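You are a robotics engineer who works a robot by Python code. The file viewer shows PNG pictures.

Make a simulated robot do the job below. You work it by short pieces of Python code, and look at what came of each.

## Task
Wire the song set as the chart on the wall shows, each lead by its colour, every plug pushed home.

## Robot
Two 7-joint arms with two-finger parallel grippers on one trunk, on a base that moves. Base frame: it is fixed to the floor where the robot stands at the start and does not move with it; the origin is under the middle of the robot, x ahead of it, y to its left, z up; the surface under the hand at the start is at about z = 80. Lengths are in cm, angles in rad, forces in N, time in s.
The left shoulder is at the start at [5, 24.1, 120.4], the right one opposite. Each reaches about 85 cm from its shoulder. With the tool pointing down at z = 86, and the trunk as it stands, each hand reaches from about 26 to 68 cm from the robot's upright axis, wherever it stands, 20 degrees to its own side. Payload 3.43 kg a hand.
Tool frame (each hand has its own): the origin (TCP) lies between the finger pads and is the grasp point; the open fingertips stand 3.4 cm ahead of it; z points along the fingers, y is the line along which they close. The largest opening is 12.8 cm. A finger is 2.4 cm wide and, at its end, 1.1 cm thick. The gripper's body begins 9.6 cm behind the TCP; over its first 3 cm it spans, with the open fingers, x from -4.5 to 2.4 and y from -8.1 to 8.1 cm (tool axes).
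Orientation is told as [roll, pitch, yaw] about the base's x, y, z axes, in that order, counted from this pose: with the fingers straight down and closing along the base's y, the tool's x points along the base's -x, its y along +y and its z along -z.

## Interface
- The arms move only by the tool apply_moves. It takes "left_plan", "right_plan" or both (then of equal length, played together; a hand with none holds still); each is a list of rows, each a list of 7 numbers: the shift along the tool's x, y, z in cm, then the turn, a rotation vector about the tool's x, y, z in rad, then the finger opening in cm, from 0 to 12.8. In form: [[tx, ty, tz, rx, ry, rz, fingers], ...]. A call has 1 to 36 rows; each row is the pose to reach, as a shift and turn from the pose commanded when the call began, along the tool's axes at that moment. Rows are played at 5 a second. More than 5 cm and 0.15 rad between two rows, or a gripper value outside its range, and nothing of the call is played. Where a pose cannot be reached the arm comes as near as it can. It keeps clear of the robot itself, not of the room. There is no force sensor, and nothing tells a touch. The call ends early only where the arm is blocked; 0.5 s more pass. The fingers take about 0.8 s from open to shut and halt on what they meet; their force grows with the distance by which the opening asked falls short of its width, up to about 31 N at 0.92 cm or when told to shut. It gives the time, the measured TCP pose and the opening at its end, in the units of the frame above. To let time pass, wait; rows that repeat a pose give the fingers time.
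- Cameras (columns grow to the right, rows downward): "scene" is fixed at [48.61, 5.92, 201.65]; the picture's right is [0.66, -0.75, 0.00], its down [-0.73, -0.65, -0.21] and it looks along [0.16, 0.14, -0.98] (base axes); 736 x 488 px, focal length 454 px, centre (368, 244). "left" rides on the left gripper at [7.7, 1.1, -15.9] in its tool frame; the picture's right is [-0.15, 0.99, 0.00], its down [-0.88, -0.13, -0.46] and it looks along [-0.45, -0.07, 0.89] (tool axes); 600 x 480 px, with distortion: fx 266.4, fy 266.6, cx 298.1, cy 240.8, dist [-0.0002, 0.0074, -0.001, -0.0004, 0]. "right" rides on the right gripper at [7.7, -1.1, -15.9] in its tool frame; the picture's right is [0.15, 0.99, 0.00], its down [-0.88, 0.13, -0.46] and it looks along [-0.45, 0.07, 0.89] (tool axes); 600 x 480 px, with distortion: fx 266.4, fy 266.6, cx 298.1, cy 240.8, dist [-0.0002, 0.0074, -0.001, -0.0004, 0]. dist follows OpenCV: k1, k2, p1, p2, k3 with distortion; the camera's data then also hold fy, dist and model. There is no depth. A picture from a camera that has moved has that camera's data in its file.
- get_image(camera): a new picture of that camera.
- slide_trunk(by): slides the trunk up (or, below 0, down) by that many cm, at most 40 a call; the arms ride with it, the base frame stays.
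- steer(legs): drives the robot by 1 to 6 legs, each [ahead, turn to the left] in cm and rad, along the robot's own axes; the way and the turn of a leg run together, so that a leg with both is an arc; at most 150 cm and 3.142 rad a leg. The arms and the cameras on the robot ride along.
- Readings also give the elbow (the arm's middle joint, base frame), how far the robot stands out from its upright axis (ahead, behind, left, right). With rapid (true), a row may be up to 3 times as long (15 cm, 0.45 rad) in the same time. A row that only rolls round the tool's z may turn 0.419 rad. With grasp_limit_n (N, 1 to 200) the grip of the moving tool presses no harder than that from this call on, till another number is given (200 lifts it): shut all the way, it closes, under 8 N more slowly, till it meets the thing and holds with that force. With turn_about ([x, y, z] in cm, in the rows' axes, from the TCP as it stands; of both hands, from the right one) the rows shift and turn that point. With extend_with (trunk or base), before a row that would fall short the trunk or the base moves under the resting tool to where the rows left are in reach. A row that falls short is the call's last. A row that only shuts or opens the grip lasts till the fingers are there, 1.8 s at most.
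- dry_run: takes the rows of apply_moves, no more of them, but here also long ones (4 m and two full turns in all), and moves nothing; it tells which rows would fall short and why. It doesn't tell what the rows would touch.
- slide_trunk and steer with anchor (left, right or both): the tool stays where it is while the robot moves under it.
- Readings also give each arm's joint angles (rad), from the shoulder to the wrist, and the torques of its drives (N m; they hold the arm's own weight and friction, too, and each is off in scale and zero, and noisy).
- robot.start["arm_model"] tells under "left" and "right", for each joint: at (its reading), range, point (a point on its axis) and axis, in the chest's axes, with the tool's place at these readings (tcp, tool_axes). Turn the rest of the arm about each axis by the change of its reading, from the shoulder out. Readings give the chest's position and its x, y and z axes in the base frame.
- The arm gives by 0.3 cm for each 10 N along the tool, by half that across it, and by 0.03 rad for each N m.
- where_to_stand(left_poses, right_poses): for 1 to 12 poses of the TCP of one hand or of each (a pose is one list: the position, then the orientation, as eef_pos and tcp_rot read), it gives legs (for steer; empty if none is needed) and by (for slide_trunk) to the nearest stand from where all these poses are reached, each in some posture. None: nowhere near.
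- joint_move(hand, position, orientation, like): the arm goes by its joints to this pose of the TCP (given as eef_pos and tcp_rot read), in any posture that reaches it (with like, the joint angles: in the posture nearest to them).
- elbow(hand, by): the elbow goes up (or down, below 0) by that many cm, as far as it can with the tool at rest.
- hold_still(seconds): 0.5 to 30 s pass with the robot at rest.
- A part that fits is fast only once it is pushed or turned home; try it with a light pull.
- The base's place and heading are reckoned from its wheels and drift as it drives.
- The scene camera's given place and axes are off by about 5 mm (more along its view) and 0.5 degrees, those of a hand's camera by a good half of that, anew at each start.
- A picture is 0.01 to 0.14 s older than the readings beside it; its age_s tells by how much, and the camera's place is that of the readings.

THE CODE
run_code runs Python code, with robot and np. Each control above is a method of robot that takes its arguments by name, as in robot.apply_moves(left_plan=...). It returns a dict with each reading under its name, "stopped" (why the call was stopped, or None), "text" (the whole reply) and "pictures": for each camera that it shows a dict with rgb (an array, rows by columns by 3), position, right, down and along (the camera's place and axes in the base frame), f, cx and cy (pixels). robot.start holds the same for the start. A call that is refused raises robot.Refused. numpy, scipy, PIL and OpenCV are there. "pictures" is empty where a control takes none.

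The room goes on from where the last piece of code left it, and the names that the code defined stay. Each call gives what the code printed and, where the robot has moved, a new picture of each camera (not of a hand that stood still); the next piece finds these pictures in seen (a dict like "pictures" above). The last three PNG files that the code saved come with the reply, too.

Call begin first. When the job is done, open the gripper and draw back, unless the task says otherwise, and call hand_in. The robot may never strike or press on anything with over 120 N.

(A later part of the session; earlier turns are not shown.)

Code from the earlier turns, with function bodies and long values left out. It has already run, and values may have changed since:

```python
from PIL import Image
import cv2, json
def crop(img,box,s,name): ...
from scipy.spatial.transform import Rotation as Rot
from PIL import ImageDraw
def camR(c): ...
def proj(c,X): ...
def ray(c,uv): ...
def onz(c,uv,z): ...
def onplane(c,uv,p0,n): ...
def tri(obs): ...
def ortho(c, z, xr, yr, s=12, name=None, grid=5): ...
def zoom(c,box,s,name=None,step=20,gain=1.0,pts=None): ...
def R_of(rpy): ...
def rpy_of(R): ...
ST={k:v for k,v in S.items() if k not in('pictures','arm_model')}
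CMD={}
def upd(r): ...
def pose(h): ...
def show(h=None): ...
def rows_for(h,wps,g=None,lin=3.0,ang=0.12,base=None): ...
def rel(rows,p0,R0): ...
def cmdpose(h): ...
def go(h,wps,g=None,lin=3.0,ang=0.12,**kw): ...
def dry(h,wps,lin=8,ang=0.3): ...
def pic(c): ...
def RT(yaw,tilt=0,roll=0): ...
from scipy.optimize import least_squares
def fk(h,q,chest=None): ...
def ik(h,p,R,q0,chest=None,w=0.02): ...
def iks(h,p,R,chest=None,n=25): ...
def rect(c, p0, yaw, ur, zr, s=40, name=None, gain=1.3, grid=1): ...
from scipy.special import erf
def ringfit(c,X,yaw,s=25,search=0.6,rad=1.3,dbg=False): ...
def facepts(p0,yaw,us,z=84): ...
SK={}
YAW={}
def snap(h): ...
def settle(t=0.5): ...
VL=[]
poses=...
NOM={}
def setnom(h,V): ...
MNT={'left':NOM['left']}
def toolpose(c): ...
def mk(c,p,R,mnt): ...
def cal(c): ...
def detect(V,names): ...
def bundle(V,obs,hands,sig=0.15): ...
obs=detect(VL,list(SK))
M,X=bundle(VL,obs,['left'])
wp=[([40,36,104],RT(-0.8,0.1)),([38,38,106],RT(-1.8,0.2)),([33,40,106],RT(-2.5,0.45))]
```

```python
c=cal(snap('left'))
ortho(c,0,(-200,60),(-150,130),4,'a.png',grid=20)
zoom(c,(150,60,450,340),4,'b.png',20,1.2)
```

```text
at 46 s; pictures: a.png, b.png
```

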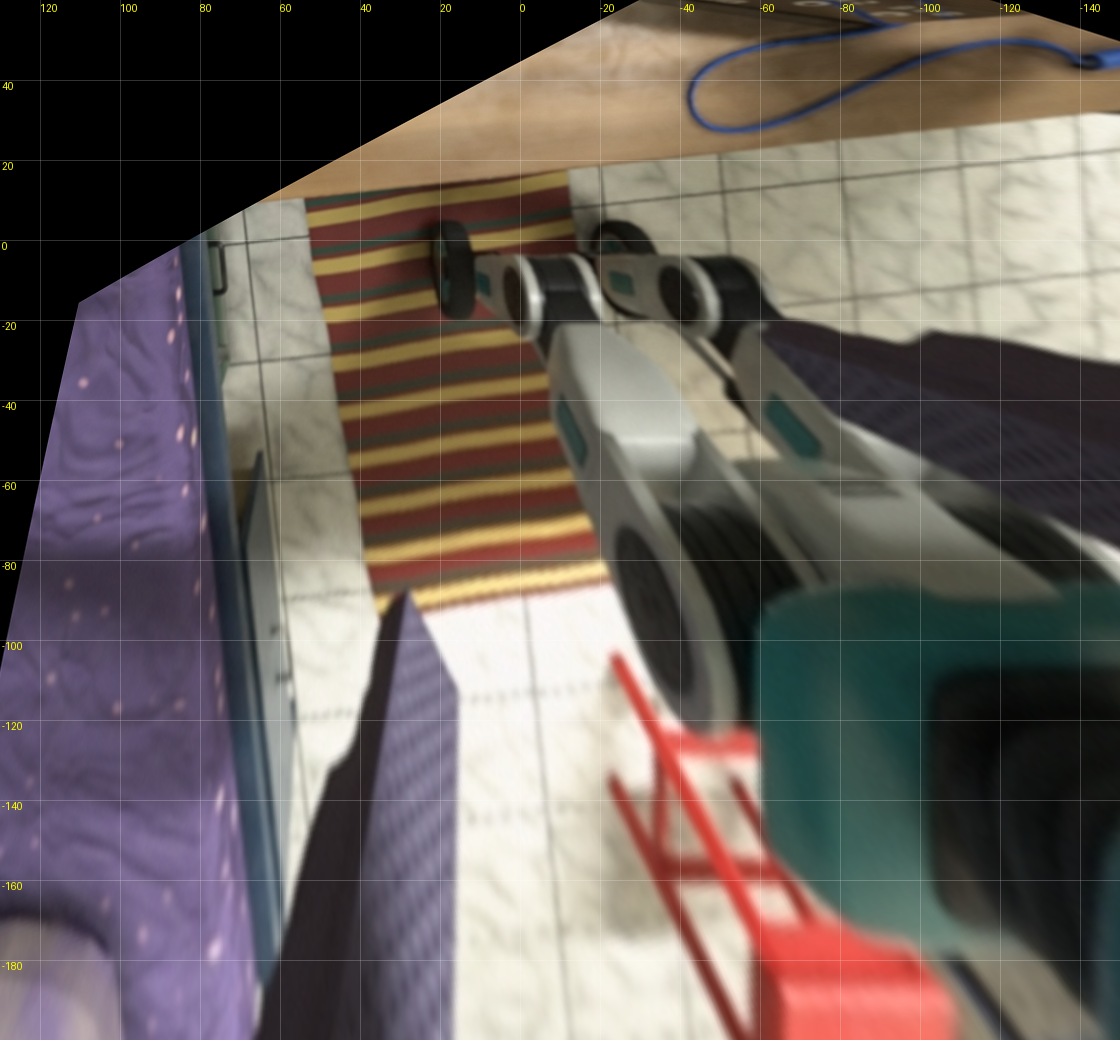

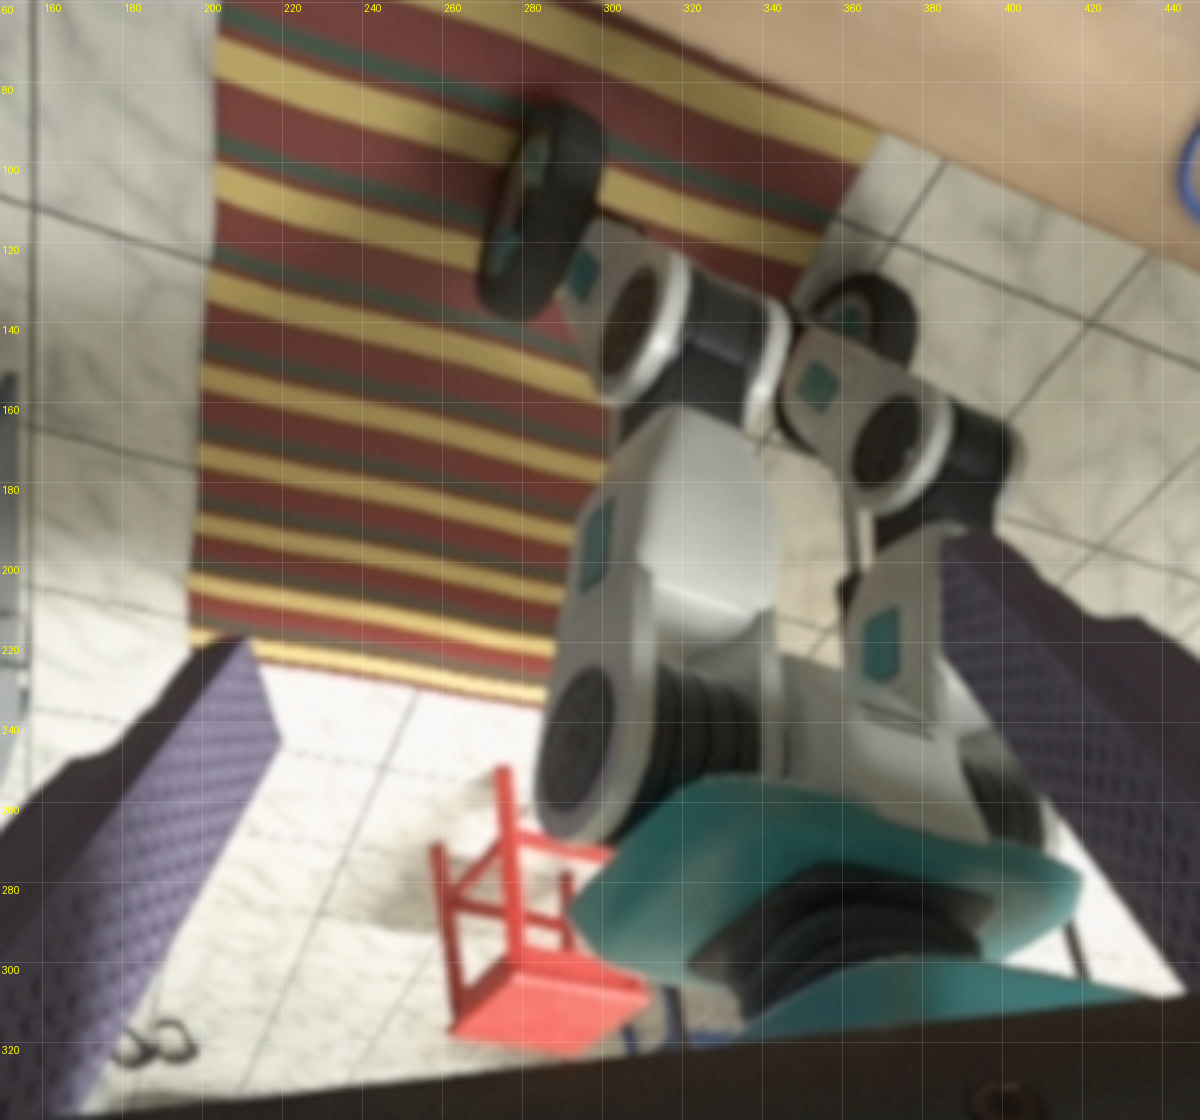

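```python
r=go('left',[([38,38,106],RT(-1.8,0.2)),([44,34,104],RT(-0.6,0.1)),([48,32,102],RT(-0.2,0.3))],g=12.8,ang=0.14)
r=upd(robot.steer(legs=[[-6,0]])); CMD.clear()
settle(1); show()
```

```text
left pos [42.06, 32.01, 101.96] rot [-0.006, -0.301, -0.205] w 12.79 elb [11.81, 51.86, 124.35] q [1.927, 1.19, -1.864, 1.944, 1.555, -1.299, 0.55] tq [9.19, -2.21, 6.29, -0.7, -0.32, 0.24, -0.01]
right pos [44.6, -4.97, 107.5] rot [0.0, 0.0, 0.001] w 12.81 elb [29.26, -29.8, 123.18] q [1.66, 0.25, -1.353, 1.326, -1.545, 1.824, -2.051] tq [14.62, 1.36, 5.2, -0.25, -0.06, -0.21, 0.06]
t 52.1 base [-5.91, -0.05, -0.002] chest [-5.95, -0.13, 120.26]
at 52 s; pictures: scene, right, left
```

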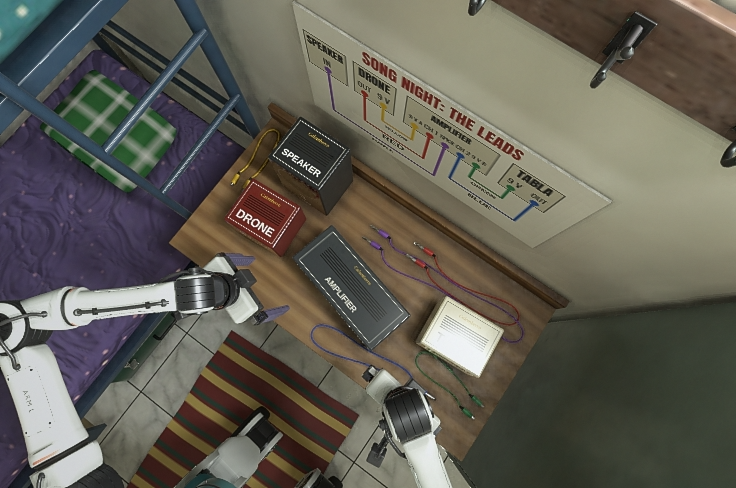

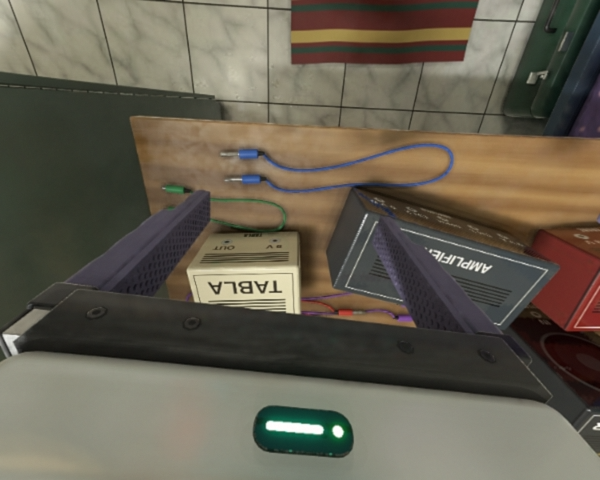

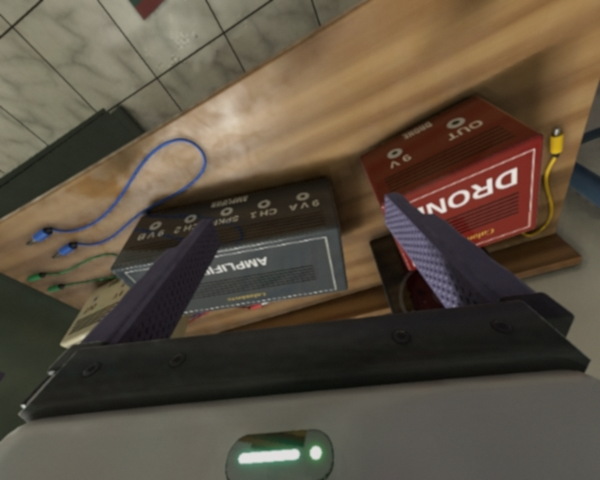

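```python
def cup_d(P):
    # signed-ish distance to cupboard (corner 38.9,-36.9, yaw .1)
    P=np.atleast_2d(P); d=P[:,:2]-[38.7,-36.7]
    a=d@[np.cos(.1),np.sin(.1)]; b=d@[-np.sin(.1),np.cos(.1)]
    return np.hypot(np.maximum(-a,0),np.maximum(b,0))
def clear(q=None,h='right',chest=None):
    q=ST[h+'_joint angles'] if q is None else q
    p,R,pts,_=fk(h,q,chest); t=np.linspace(0,1,12)[:,None]
    return round(min(cup_d(pts[3]).min()-6.6,cup_d(pts[3]+t*(pts[5]-pts[3])).min()-5,cup_d(pts[5]).min()-6.5),1)
print(clear())
q0=np.array(ST['right_joint angles'])
q1=q0.copy(); q1[4:]=[0.03,0.0,-0.5]
q2=q0.copy(); q2[4:]=[1.6,-1.82,1.09]
for t in np.linspace(0,1,7):
    p,R,pts,_=fk('right',q0+(q2-q0)*t); print(p,R[:,2])
try:
    r=upd(robot.joint_move(hand='right',position=ST['right_eef_pos'],orientation=[0,0,0],like=list(map(float,q2)))); CMD.pop('right',None)
except robot.Refused as e: print('refused',e)
show('right')
```

```text
4.8
[ 44.663  -5.259 107.379] [ 0.001 -0.001 -1.   ]
[ 40.746  11.158 114.462] [-0.165  0.695 -0.7  ]
[ 43.745  18.278 129.291] [-0.038  0.997 -0.072]
[ 55.187  15.017 136.9  ] [0.447 0.859 0.251]
[ 64.429   7.498 129.34 ] [ 0.839  0.54  -0.07 ]
[ 60.345   0.987 114.511] [ 0.666  0.264 -0.698]
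[ 44.641  -5.138 107.381] [ 0.     0.005 -1.   ]
right pos [44.63, -4.98, 107.47] rot [0.0, 0.004, -0.001] w 12.81 elb [29.29, -30.01, 123.61] q [1.66, 0.248, -1.365, 1.325, 1.604, -1.813, 1.091] tq [14.13, 1.57, 5.51, 0.18, -0.08, -0.25, 0.06]
t 57.9 base [-5.91, -0.05, -0.002] chest [-5.85, -0.02, 120.77]
at 58 s; pictures: scene
```

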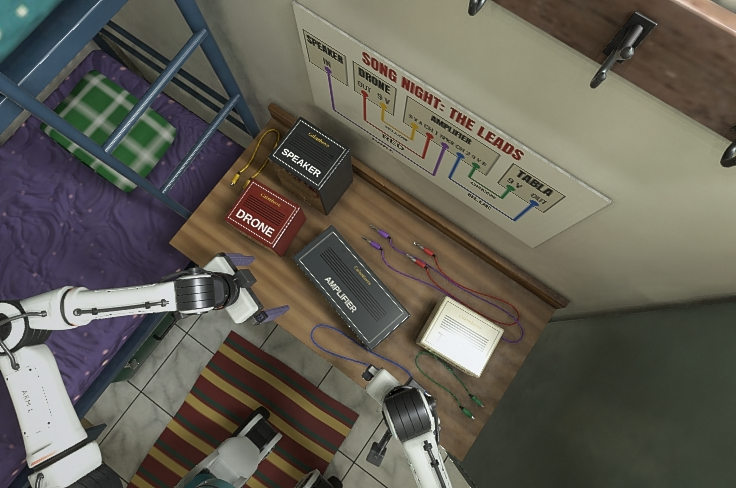

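```python
def sim(h,wps,lin=4,ang=0.2):
    q=np.array(ST[h+'_joint angles']); worst=99; emax=0
    for p,R,g in rows_for(h,wps,None,lin,ang,cmdpose(h)):
        q,e,el=ik(h,p,R,q); emax=max(emax,e); worst=min(worst,clear(q,h))
    print('sim: cupboard clearance',worst,'err',round(emax,2),'end q',q,'elbow',el)
VR=[]; VL2=[snap('left')]
poses=[([48,-8,96],RT(0.1,0.2)),([50,-10,90],RT(0.17,0.45)),([46,-4,90],RT(-0.4,0.3)),([46,-6,90],RT(0.7,0.45)),([42,0,90],RT(0.9,0.5)),([43,6,89],RT(0.2,0.45)),
       ([43,6,92],RT(0.0,0.4,0.4)),([44,2,92],RT(0.0,0.4,-0.35)),([42,3,96],RT(0.1,0.6)),([48,3,98],RT(0.1,0.8))]
sim('right',poses); dry('right',poses,15,0.5)
```

```text
sim: cupboard clearance 3.9 err 0.0 end q [ 1.407  0.211 -1.603  1.786  0.601 -1.484  1.529] elbow [ 29.454 -28.677 115.695]
every row is in reach
at 58 s; pictures: scene
```

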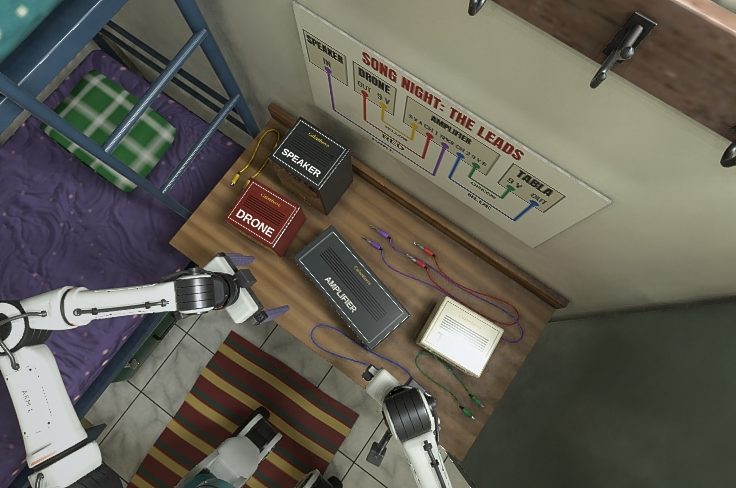

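```python
# boxes: front centre (x,y), yaw, width, depth, top z
BOX={'amp':[49.4,19.22,-0.136,30,13,91.5],'drone':[48.4,46.1,0.168,15,12.8,92],'spk':[66.5,45.2,0.11,15,13,101.3],'tabla':[58.5,-10.9,0.16,16,13,92]}
def handpts(g):
    pts=[]
    for s in(-1,1):
        for z in np.linspace(3.4,-9.6,10):
            th=1.1+(3.4-z)/13*2.0; w=1.2+(3.4-z)/13*0.4
            for x in(-w,w):
                for y in(g/2,g/2+th): pts.append([x,s*y,z])
    for x in(-4.5,-1,2.4):
        for y in np.linspace(-8.1,8.1,7):
            for z in(-9.6,-12.6,-17): pts.append([x,y,z])
    for x in(5.5,10):
        for y in(-3.5,3.5):
            for z in(-14,-19): pts.append([x,y,z])
    return np.array(pts)
def boxd(Pw,b):
    d=Pw[:,:2]-b[:2]; a=d@[np.cos(b[2]),np.sin(b[2])]; u=d@[-np.sin(b[2]),np.cos(b[2])]
    q=np.stack([np.abs(a-b[4]/2)-b[4]/2,np.abs(u)-b[3]/2,Pw[:,2]-b[5]],1)
    return np.linalg.norm(np.maximum(q,0),axis=1)+np.minimum(q.max(1),0)
def check(h,wps,g=None,quiet=False):
    worst={}
    for p,R,gg in rows_for(h,wps,g,1.5,0.08,cmdpose(h)):
        Pw=handpts(gg)@R.T+p
        ds={k:boxd(Pw,b).min() for k,b in BOX.items()}; ds['table']=Pw[:,2].min()-80; ds['cup']=cup_d(Pw).min()
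        ds['ladder']=(69.5+0.1*(Pw[:,0]-42.5)-Pw[:,1]).min()
        for k,v in ds.items():
            if v<worst.get(k,(99,))[0]: worst[k]=(round(float(v),2),p.round(1).tolist())
    if not quiet: print('near:',{k:v for k,v in worst.items() if v[0]<3})
    return min(v[0] for v in worst.values())
poses=[([48,-8,96],RT(0.1,0.2)),([50,-10,90],RT(0.17,0.45)),([45,-8,90],RT(-0.4,0.3)),([45,-7,90],RT(0.7,0.45)),([39,0,90],RT(0.8,0.5)),([41.5,6,89],RT(0.1,0.45)),
       ([41.5,6,92],RT(0.0,0.4,0.4)),([41.5,2,92],RT(0.0,0.4,-0.35)),([41,3,97],RT(0.1,0.6)),([48,3,98],RT(0.1,0.8))]
if check('right',poses)>1.5:
    go('left',[([40,40,103],RT(-0.2,0.3))]); settle(); VL2.append(snap('left'))
    for i,wp in enumerate(poses):
        r=go('right',[wp]); settle()
        c=snap('right'); VR.append(c); print(i,ST['right_eef_pos'],ST['right_elbow'],clear())
        if r['stopped'] or clear()<2: break
    setnom('right',VR); MNT['right']=NOM['right']
    rect(cal(VR[1]),[58.5,-10.9],0.16,(-10,10),(78,94),40,'a.png')
```

```text
near: {'amp': (2.97, [41.5, 2.0, 92.0])}
0 [47.8, -7.97, 96.2] [27.96, -34.55, 117.93] 4.1
1 [50.05, -10.12, 90.12] [25.82, -38.69, 114.01] 5.6
2 [44.96, -8.03, 90.07] [27.71, -33.34, 113.11] 4.7
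3 [44.95, -6.98, 90.18] [24.52, -40.73, 114.5] 6.3
4 [39.06, 0.09, 89.96] [25.77, -37.62, 113.23] 6.0
5 [41.53, 6.12, 88.98] [28.46, -24.74, 110.63] 9.1
6 [41.33, 5.93, 91.98] [26.85, -32.25, 109.33] 6.1
7 [41.52, 1.94, 92.02] [29.09, -19.69, 114.71] 12.8
8 [40.98, 2.96, 97.2] [29.53, -28.06, 115.64] 6.0
9 [47.94, 2.98, 98.07] [29.28, -28.73, 115.84] 5.7
at 79 s; pictures: scene, right, left, a.png
```

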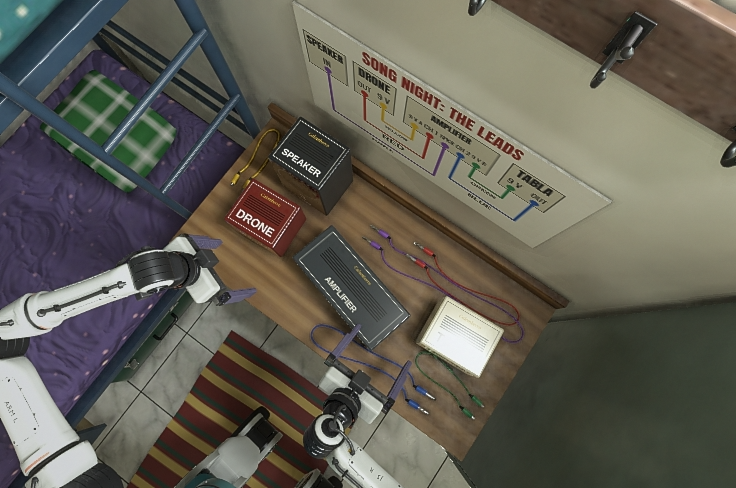

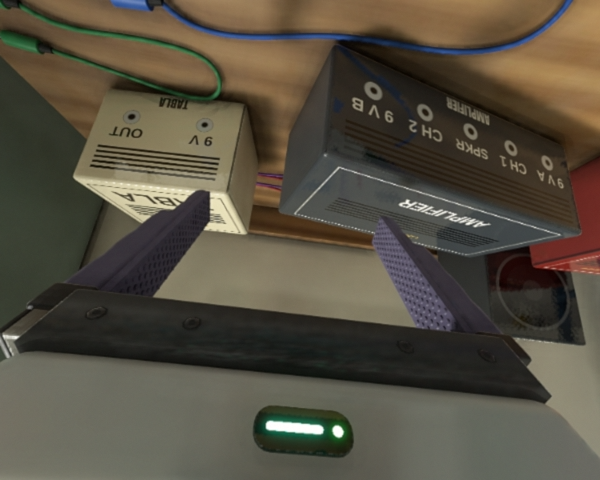

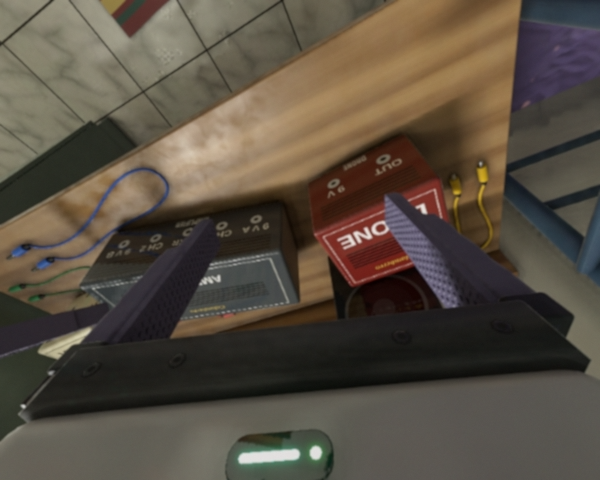

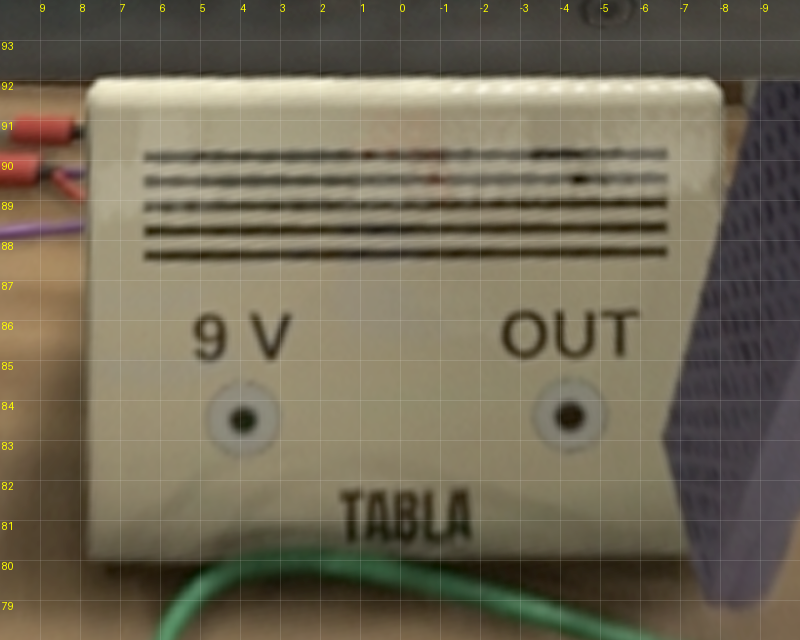

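```python
def ringfit(c,X,yaw,s=25,search=0.8,rad=1.3,hole=False):
    t=np.array([-np.sin(yaw),np.cos(yaw),0]); z=np.array([0,0,1.])
    g=c['rgb'].astype(np.float32).mean(2)
    X=np.array(X,float)
    def patch(X,ext):
        a=np.arange(-int(ext*s),int(ext*s)+1)/s; Z,U=np.meshgrid(a,a,indexing='ij')
        uv=proj(c,X+U[...,None]*t+Z[...,None]*z).astype(np.float32)
        return cv2.remap(g,uv[...,0],uv[...,1],cv2.INTER_CUBIC),U,Z,uv
    if (X-c['position'])@c['along']<3: return None
    uv0=proj(c,X)
    if not(15<uv0[0]<585 and 15<uv0[1]<465): return None
    im,U,Z,_=patch(X,rad+search)
    a=np.arange(-int(1.2*s),int(1.2*s)+1)/s; r=np.hypot(*np.meshgrid(a,a))
    T=cv2.GaussianBlur((((r<0.95)|hole)&(r>0.35)).astype(np.float32),(0,0),2.5)
    m=cv2.matchTemplate(im,T,cv2.TM_CCOEFF_NORMED); j,i=np.unravel_index(m.argmax(),m.shape)
    X=X+t*(i-(m.shape[1]-1)/2)/s+z*(j-(m.shape[0]-1)/2)/s
    im,U,Z,_=patch(X,rad); mk=np.hypot(U,Z)<rad; y=im[mk];U=U[mk];Z=Z[mk]
    def f(p,ret=False):
        du,dz=U-p[0],Z-p[1]; r=np.hypot(du,dz)+1e-6
        sg=np.sqrt((p[2]*du/r)**2+(p[3]*dz/r)**2)+1e-3
        A=np.stack([np.ones_like(r),U,Z,.5*(1-erf((r-p[4])/sg)),.5*(1-erf((r-p[5])/sg))],1)
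        k=np.linalg.lstsq(A,y,rcond=None)[0]
        return (k if ret else A@k-y)
    so=least_squares(f,[0,0,.15,.2,.95,.35],bounds=([-.4,-.4,.03,.03,.8,.2],[.4,.4,.5,.6,1.1,.5]))
    k=f(so.x,True); q=np.sqrt(np.mean(so.fun**2))/abs(k[4] if hole else k[3])
    X=X+t*so.x[0]+z*so.x[1]
    return dict(uv=proj(c,X),X=X,q=q,m=m.max()+(0.08 if hole else 0),ro=so.x[4],ri=so.x[5])
def detect(V,names):
    obs=[]
    for i,c in enumerate(V):
        cc=cal(c)
        for n in names:
            f=ringfit(cc,SK[n],YAW[n],hole=n[0]=='t')
            if f and f['q']<0.075 and f['m']>0.92: obs.append((i,n,f['uv']))
    return obs
for n,X in zip(['t9V','tOUT'],facepts([58.7,-10.9],0.17,[3.9,-4.2],83.7)): SK[n]=X; YAW[n]=0.17
SK_old=dict(SK)
V=VR+VL2
obs=detect(V,list(SK)); print([(i,[o[1] for o in obs if o[0]==i]) for i in range(len(V))])
cnt={n:sum(o[1]==n for o in obs) for n in SK}; obs=[o for o in obs if cnt[o[1]]>=2]
M,X=bundle(V,obs,['right'])
MNT.update(M); SK.update(X)
```

```text
[(0, ['t9V', 'tOUT']), (1, ['t9V', 'tOUT']), (2, ['9VB', 't9V', 'tOUT']), (3, ['t9V', 'tOUT']), (4, ['CH2', '9VB', 't9V']), (5, ['9VA', 'CH2', '9VB', 'd9V']), (6, ['9VA', 'SPKR', 'CH2', '9VB', 'd9V']), (7, ['CH1', 'SPKR', 't9V', 'tOUT']), (8, ['9VA', 'CH1', 'SPKR', 'CH2', '9VB', 'd9V', 'tOUT']), (9, ['9VA', 'CH1', 'SPKR', 'CH2', '9VB', 't9V', 'tOUT']), (10, ['9VA', 'CH1', 'SPKR', 'CH2', '9VB', 'dOUT', 'd9V']), (11, ['9VA', 'CH1', 'CH2', '9VB', 'dOUT', 'd9V'])]
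rms px 0.03464101693827738 n 52 pose rms [0.034 0.044 0.034 0.    0.    0.   ]
mount [ 0.151  0.285  0.021 -0.003  0.001 -0.002] sd [0.053 0.061 0.06  0.002 0.002 0.001]
9VA [50.912 30.092 83.969] [0.054 0.037 0.075]
9VB [47.897  8.313 83.929] [0.04  0.045 0.052]
CH1 [50.156 24.651 83.96 ] [0.048 0.04  0.066]
CH2 [48.658 13.762 83.935] [0.041 0.044 0.055]
SPKR [49.401 19.204 83.951] [0.045 0.043 0.061]
d9V [49.066 42.612 83.999] [0.069 0.037 0.099]
dOUT [47.809 49.463 84.093] [0.094 0.061 0.151]
t9V [57.257 -6.816 83.951] [0.056 0.055 0.062]
tOUT [ 58.685 -14.704  83.946] [0.07  0.057 0.073]
at 79 s; pictures: none, as the robot has not moved
```

```python
for n in SK: YAW[n]={'t':0.179,'d':0.175}.get(n[0],-0.1376)
BOX['tabla']=[57.97,-10.76,0.179,16,13,92]; BOX['drone']=[48.43,46.04,0.175,15,12.8,92]
go('right',[([43,-5,103],RT(0.1,0.4))]); go('left',[([40,38,110],RT(-0.2,0.4))])
r=upd(robot.slide_trunk(by=-9)); CMD.clear(); settle(); show()
wp=[([48,-14,92],RT(-0.7,0.3)),([50,-21,90],RT(-1.53,0.3))]
check('right',wp,g=5); sim('right',wp); dry('right',wp)
```

```text
left pos [40.18, 37.96, 101.0] rot [0.001, -0.397, -0.199] w 12.79 elb [6.03, 54.06, 114.79] q [2.089, 1.384, -1.77, 1.953, 1.628, -1.454, 0.377] tq [7.12, -4.14, 6.16, -0.91, -0.28, 0.36, -0.02]
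right pos [42.9, -4.88, 93.87] rot [-0.002, -0.402, 0.107] w 12.81 elb [27.85, -34.98, 110.93] q [1.541, 0.421, -1.396, 1.871, 1.201, -1.635, 1.299] tq [12.44, 0.56, 5.89, -0.15, -0.52, -0.13, 0.08]
t 83.8 base [-5.91, -0.05, -0.002] chest [-5.96, -0.04, 111.39]
near: {}
sim: cupboard clearance 3.8 err 0.0 end q [ 1.473  0.408 -1.366  1.257  1.211 -1.909  2.308] elbow [ 28.161 -34.674 108.946]
every row is in reach
at 84 s; pictures: scene, right, left
```

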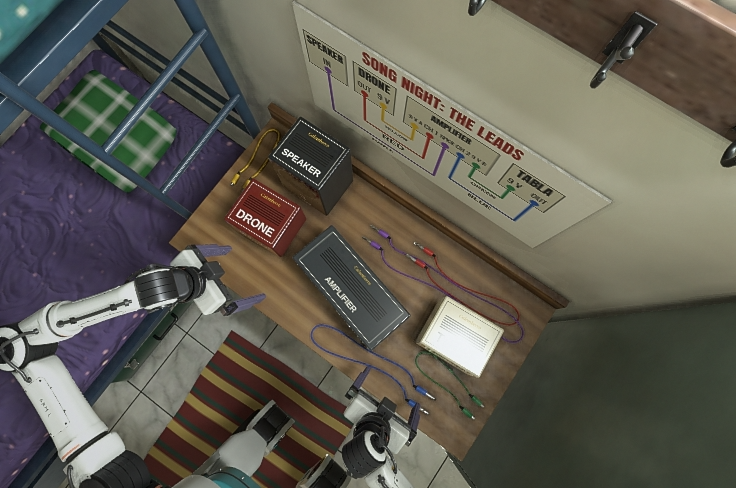

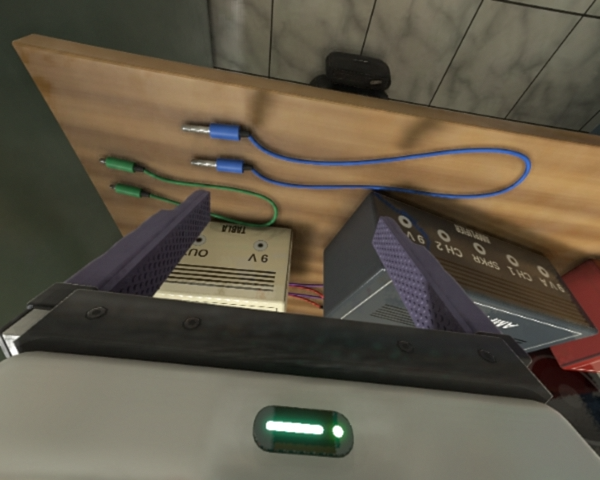

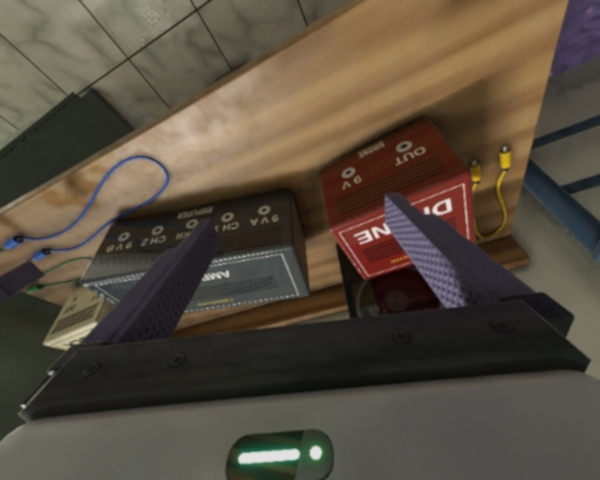

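```python
go('right',[([48,-16,90],RT(-0.3,0.2))],g=8); settle(); G1=cal(snap('right'))
go('right',[([51,-22,88],RT(-1.53,0.25))],g=8); settle(); G2=cal(snap('right')); show('right'); print(clear())
def both(cs,z,xr,yr,s,name,grid=1):
    ims=[ortho(c,z,xr,yr,s,None,grid) for c in cs]
    W=sum(i.width for i in ims); o=Image.new('RGB',(W,ims[0].height)); x=0
    for i in ims: o.paste(i,(x,0)); x+=i.width
    o.save(name)
both([G1,G2],80.6,(50,59),(-29,-19),70,'a.png')
both([G1,G2],80.7,(42,52),(-18,-8),70,'b.png')
```

```text
right pos [50.82, -22.18, 88.13] rot [0.0, -0.247, -1.537] w 8.02 elb [27.69, -35.37, 108.01] q [1.422, 0.438, -1.34, 1.223, 1.196, -1.841, 2.258] tq [15.2, 0.66, 5.01, 0.86, -0.26, -0.34, 0.04]
t 89.2 base [-5.91, -0.05, -0.002] chest [-5.91, -0.04, 111.91]
2.9
at 89 s; pictures: scene, right, a.png, b.png
```

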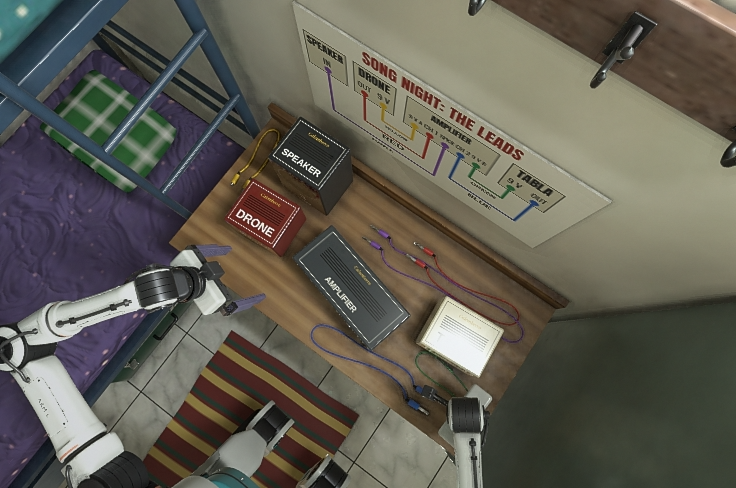

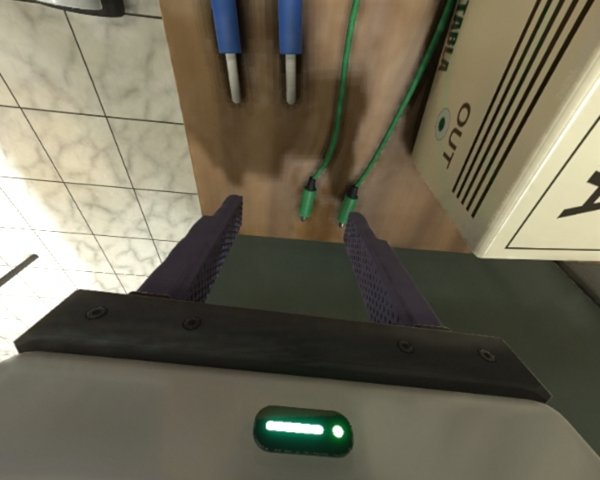

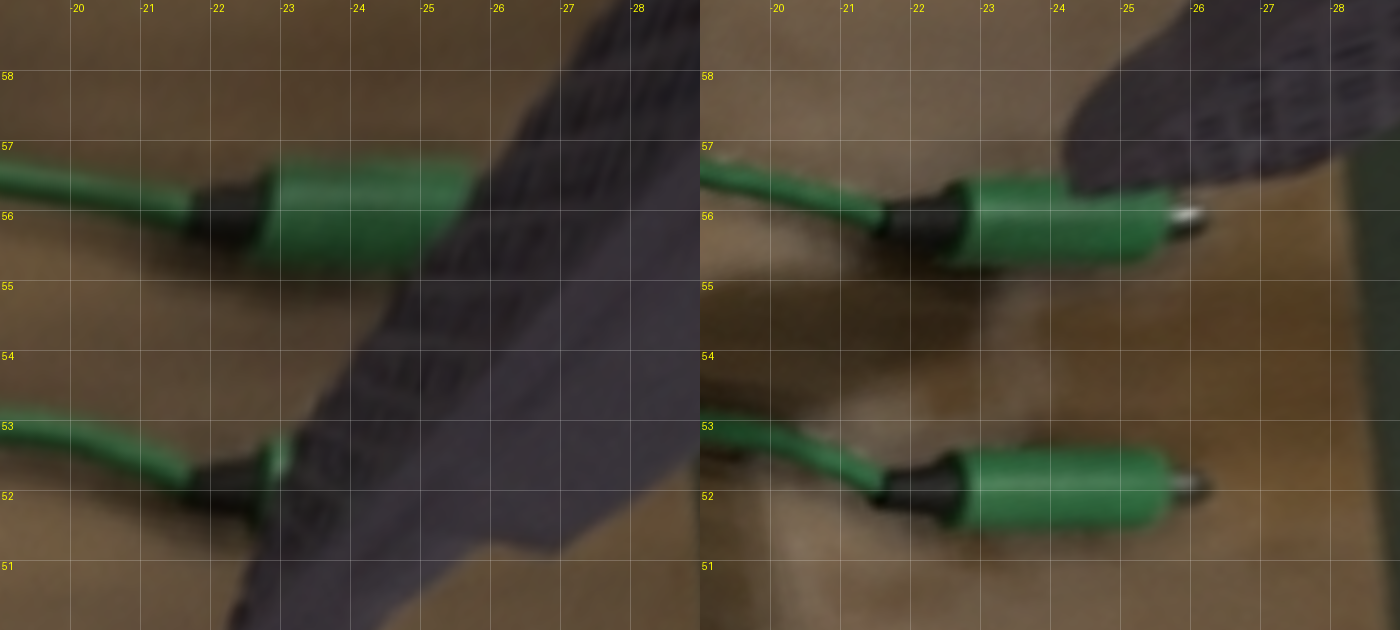

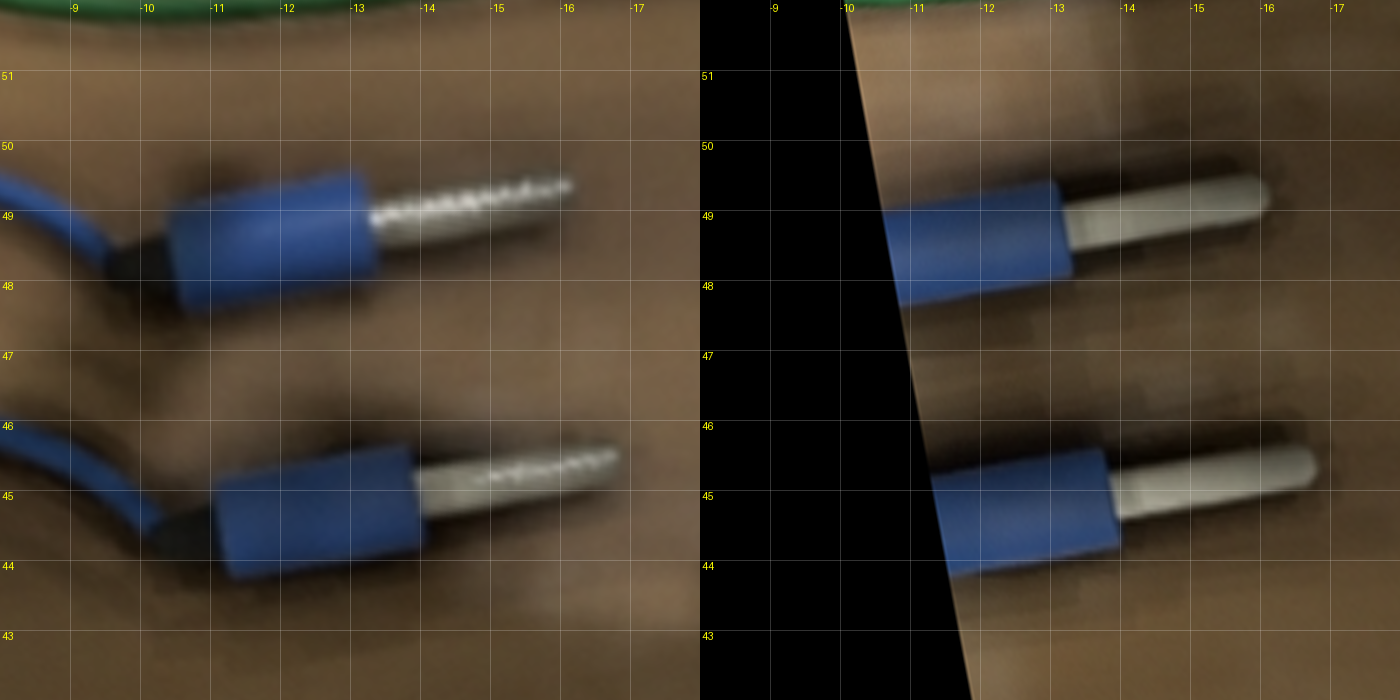

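```python
DC=dict(rb=0.575,lp=0.95,rp=0.275,lb=2.8); JK=dict(rb=0.68,lp=2.9,rp=0.317,lb=2.8)
def dirv(yaw,pitch=0): return np.array([np.cos(yaw)*np.cos(pitch),np.sin(yaw)*np.cos(pitch),np.sin(pitch)])
def grip_pose(o,hd,tilt=0.1,back=1.6,dz=0.03):
    R=RT(hd,tilt); tip=np.array([o[0],o[1],0])-back*dirv(hd); tip[2]=80+1.2*np.sin(abs(tilt))+dz
    return tip-3.4*R[:,2],R
UP=np.array([0,0,1.])
def outline(c,o,d,K):
    # silhouette polylines of plug with barrel front centre o, direction d
    v=o-c['position']; n=np.cross(d,v); n/=np.linalg.norm(n); m=np.cross(n,d); 
    if m@v>0: m=-m
    L=[]; a=np.linspace(0,2*np.pi,25)[:,None]
    for s in(-1,1):
        L.append([o+s*K['rb']*n,o+s*K['rb']*n-K['lb']*d]); L.append([o+s*K['rp']*n,o+s*K['rp']*n+(K['lp']-K['rp'])*d])
    for x in(0,-K['lb']): L.append(o+x*d+K['rb']*(np.cos(a[:13])*n+np.sin(a[:13])*m))
    w=np.cross(v,n); w/=np.linalg.norm(w)
    if w@d<0: w=-w
    L.append(o+(K['lp']-K['rp'])*d+K['rp']*(np.cos(a[:13])*n+np.sin(a[:13])*w))
    return [np.array(l) for l in L]
def ringline(X,yaw,rs=(0.33,0.92)):
    a=np.linspace(0,2*np.pi,33)[:,None]; t=np.array([-np.sin(yaw),np.cos(yaw),0])
    return [X+r*(np.cos(a)*t+np.sin(a)*UP) for r in rs]
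def view(c,X,half=3.0,lines=(),px=660,gain=1.3,up=UP):
    # virtual camera looking at X, world up at the top; half = half width in cm at X
    X=np.array(X,float); v=X-c['position']; D=np.linalg.norm(v); v=v/D
    r=np.cross(v,up); r/=np.linalg.norm(r); dn=np.cross(v,r)
    a=(np.arange(px)-px/2+.5)/px*2*half; A,B=np.meshgrid(a,a)
    uv=proj(c,X+A[...,None]*r+B[...,None]*dn).astype(np.float32)
    im=cv2.remap(c['rgb'],uv[...,0],uv[...,1],cv2.INTER_CUBIC); im=(255*(im/255.)**(1/gain)).astype(np.uint8)
    im=Image.fromarray(im); d=ImageDraw.Draw(im,'RGBA')
    for l in lines:
        q=np.array(l)-c['position']; k=D/(q@v); xy=np.stack([q@r*k,q@dn*k],1)*px/(2*half)+px/2-.5
        d.line([tuple(p) for p in xy],fill=(0,255,255,200))
    d.line([(10,px-10),(10+px/(2*half),px-10)],fill=(255,255,0,255),width=3)
    return im
def side(ims,name):
    o=Image.new('RGB',(sum(i.width for i in ims),max(i.height for i in ims))); x=0
    for i in ims: o.paste(i,(x,0)); x+=i.width
    o.save(name)
oA=np.array([52.04,-25.3,80.575]); hA=-1.55
pg,Rg=grip_pose(oA,hA)
wp=[(pg+2.5*UP,Rg)]
sim('right',wp); check('right',wp,g=2.9)
```

```text
sim: cupboard clearance 1.0 err 0.0 end q [ 1.369  0.496 -1.281  1.173  1.249 -1.734  2.177] elbow [ 26.795 -37.242 106.829]
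near: {'table': (2.53, [52.0, -23.4, 86.0])}
at 89 s; pictures: none, as the robot has not moved
```

```python
r=upd(robot.elbow(hand='right',by=11)); show('right'); print(clear())
sim('right',wp)
go('right',wp,g=2.9,lin=1.5); settle(); show('right'); print(clear())
c=cal(snap('right'))
side([view(c,oA,4,outline(c,oA,dirv(hA),DC))],'a.png')
```

```text
right pos [50.83, -22.17, 88.14] rot [0.0, -0.247, -1.535] w 8.02 elb [27.55, -34.04, 119.09] q [1.85, 0.377, -2.107, 1.223, 1.784, -1.433, 2.292] tq [15.11, 1.06, 4.6, -2.6, -0.37, -0.49, 0.02]
t 90.8 base [-5.91, -0.05, -0.002] chest [-5.91, -0.06, 111.86]
3.8
sim: cupboard clearance 1.5 err 0.0 end q [ 1.788  0.457 -2.064  1.173  1.831 -1.35   2.189] elbow [ 27.201 -36.294 117.091]
right pos [52.01, -23.54, 86.08] rot [0.007, -0.101, -1.553] w 2.96 elb [26.8, -36.22, 117.49] q [1.799, 0.463, -2.082, 1.185, 1.838, -1.335, 2.194] tq [15.39, 0.12, 4.69, -2.14, -0.14, -0.3, 0.05]
t 92.5 base [-5.91, -0.05, -0.002] chest [-5.91, -0.04, 111.96]
1.4
at 93 s; pictures: scene, right, a.png
```

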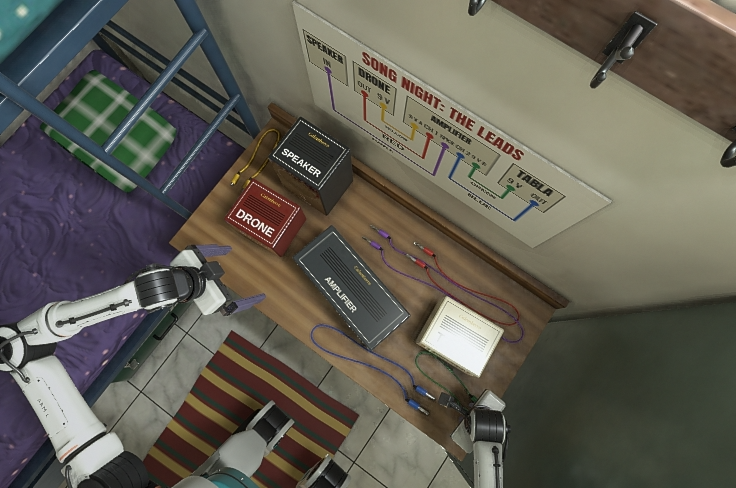

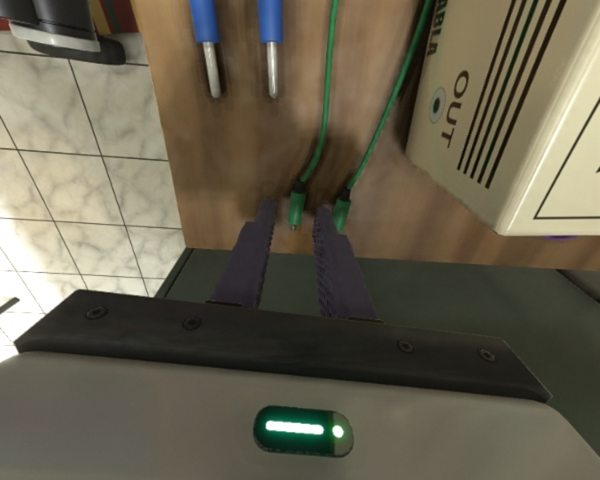

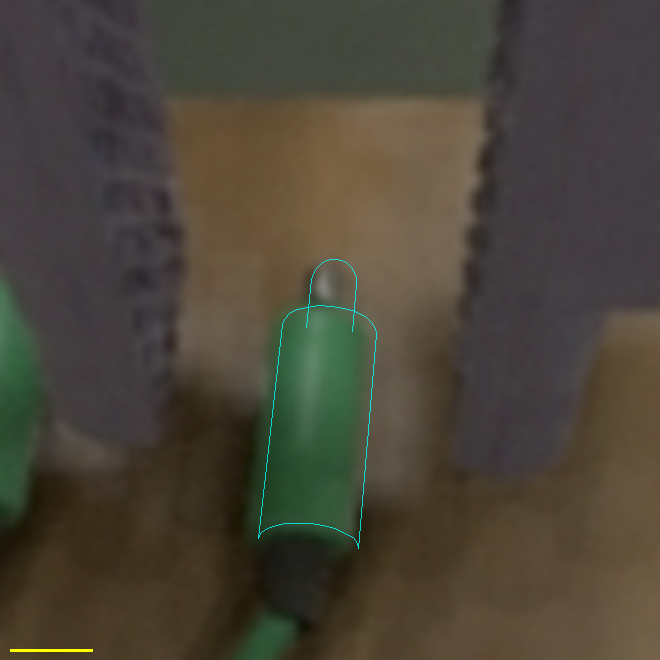

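```python
def err(h):
    p,R=pose(h); pc,Rc=CMD[h]
    e=p-pc; a=Rot.from_matrix(R@Rc.T).as_rotvec()
    print(h,'pos err',e,'rot err',a,'w',ST[h+'_gripper_width'],'tq',ST[h+'_joint torques']); return e,a
oA=np.array([52.1,-25.3,80.575]); pg,Rg=grip_pose(oA,hA)
go('right',[(pg+0.6*UP,Rg)],g=2.6,lin=0.8); err('right')
go('right',[(pg,Rg)],g=2.6,lin=0.3); settle(); err('right')
go('right',[(pg,Rg)],g=0); settle(); err('right')
c=cal(snap('right')); H0=c
side([view(c,oA,3,outline(c,oA,dirv(hA),DC)),view(c,oA,3)],'a.png'); print(clear())
```

```text
right pos err [ 0.01  -0.199  0.247] rot err [ 0.004 -0.002 -0.004] w 2.67 tq [14.66, 0.19, 4.61, -2.48, -0.08, -0.34, -0.01]
right pos err [-0.11  -0.109  0.067] rot err [ 0.004 -0.002 -0.004] w 2.67 tq [15.46, 0.53, 4.67, -2.33, -0.15, -0.23, -0.02]
right pos err [-0.11  -0.109  0.067] rot err [ 0.004 -0.002 -0.004] w 1.07 tq [15.7, 0.51, 4.27, -2.16, -0.14, -0.29, 0.07]
1.4
at 96 s; pictures: scene, right, a.png
```

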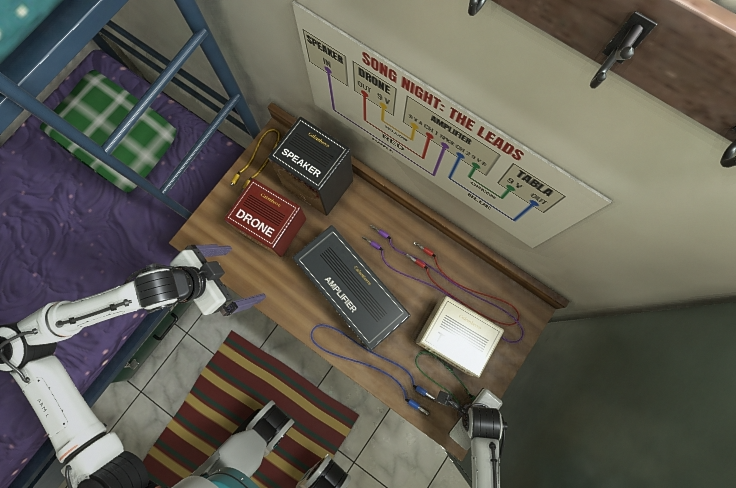

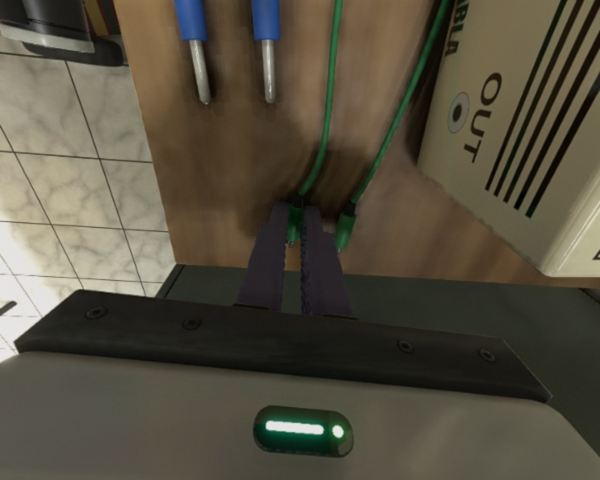

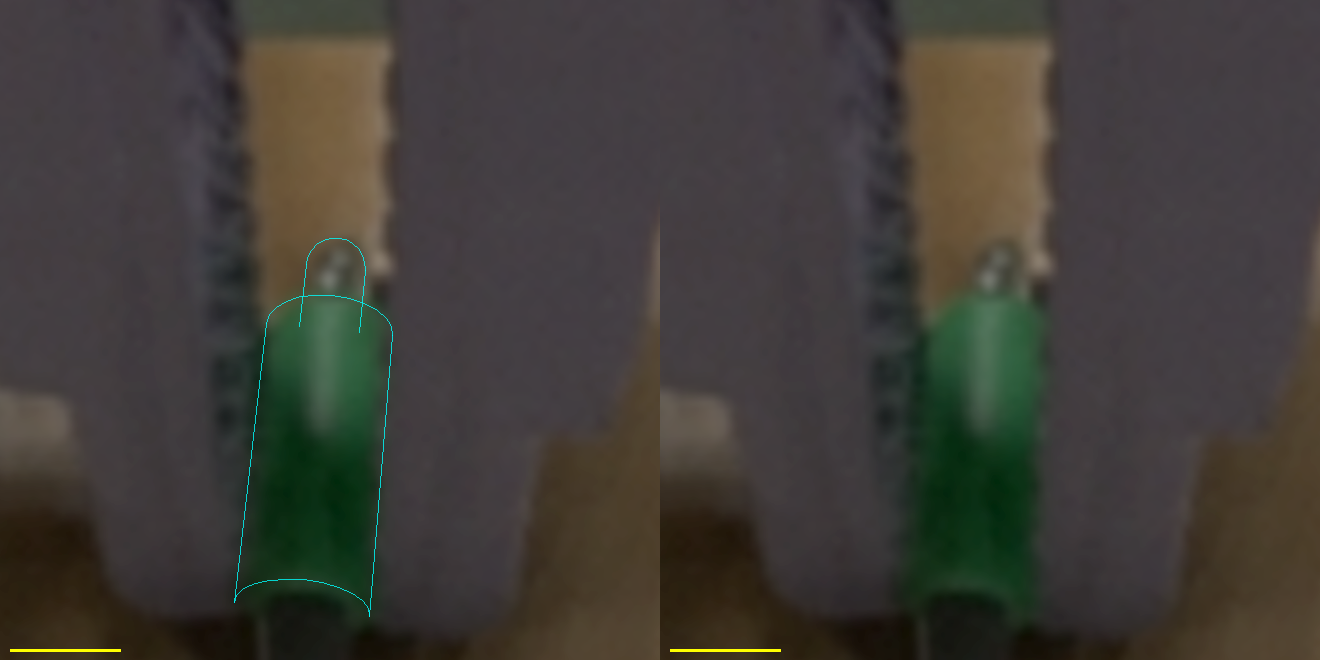

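```python
HOLD={}
def sethold(h,c,o,d,K): HOLD[h]=dict(o=c['R'].T@(o-c['p']),d=c['R'].T@d,K=K); print('in hand',HOLD[h]['o'],HOLD[h]['d'])
def plug_now(h,c=None):
    p,R=(c['p'],c['R']) if c is not None else pose(h)
    return p+R@HOLD[h]['o'],R@HOLD[h]['d']
def tool_for(h,o,yaw,roll=0,pitch=0):
    # tool pose that puts the plug's barrel front at o, pointing along yaw
    d=HOLD[h]['d']; y=np.array([0,1.,0]); y=y-d*(y@d); y/=np.linalg.norm(y)
    A=np.stack([d,y,np.cross(d,y)],1)
    B=Rot.from_euler('xyz',[roll,-pitch,yaw]).as_matrix()
    R=B@A.T
    return np.array(o)-R@HOLD[h]['o'],R
def at_sock(h,n,gap,du=0,dz=0,roll=0):
    yw=YAW[n]; t=np.array([-np.sin(yw),np.cos(yw),0])
    return tool_for(h,SK[n]-dirv(yw)*(HOLD[h]['K']['lp']+gap)+du*t+dz*UP,yw,roll)
def campose(h,cp,hd,tilt,roll=0):
    R=RT(hd,tilt,roll); return np.array(cp,float)-R@MNT[h][0],R
R_=H0['R']; d0=-R_[:,0].copy(); d0[2]=0; d0/=np.linalg.norm(d0)
sethold('right',H0,oA+[-.01,0.02,0],d0,DC)
go('right',[(pg+4*UP,Rg)],g=0,lin=1); 
wp=[([49,-14,91],RT(-1.1,0.1)),([43,-2,90],RT(-0.4,0.1))]
sim('right',wp); check('right',wp)
go('right',wp,lin=2); show('right')
lp=campose('left',[39,39,90],-1.45,1.2); print(lp[0])
wl=[([41,28,96],RT(-0.9,0.8)),lp]
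check('left',wl,g=0); dry('left',wl)
```

```text
in hand [-1.505  0.085  3.156] [-0.995 -0.     0.095]
sim: cupboard clearance 2.8 err 0.0 end q [ 1.85   0.182 -1.893  1.481  1.774 -1.343  1.641] elbow [ 28.893 -27.927 119.849]
near: {}
right pos [43.01, -2.03, 90.2] rot [-0.001, -0.1, -0.407] w 1.07 elb [28.77, -27.73, 120.19] q [1.862, 0.18, -1.901, 1.48, 1.785, -1.34, 1.644] tq [13.36, 2.27, 5.36, -1.74, -0.1, -0.15, 0.09]
t 100.8 base [-5.91, -0.05, -0.002] chest [-5.88, -0.06, 111.98]
[39.923 21.855 91.723]
near: {}
every row is in reach
at 101 s; pictures: scene, right
```

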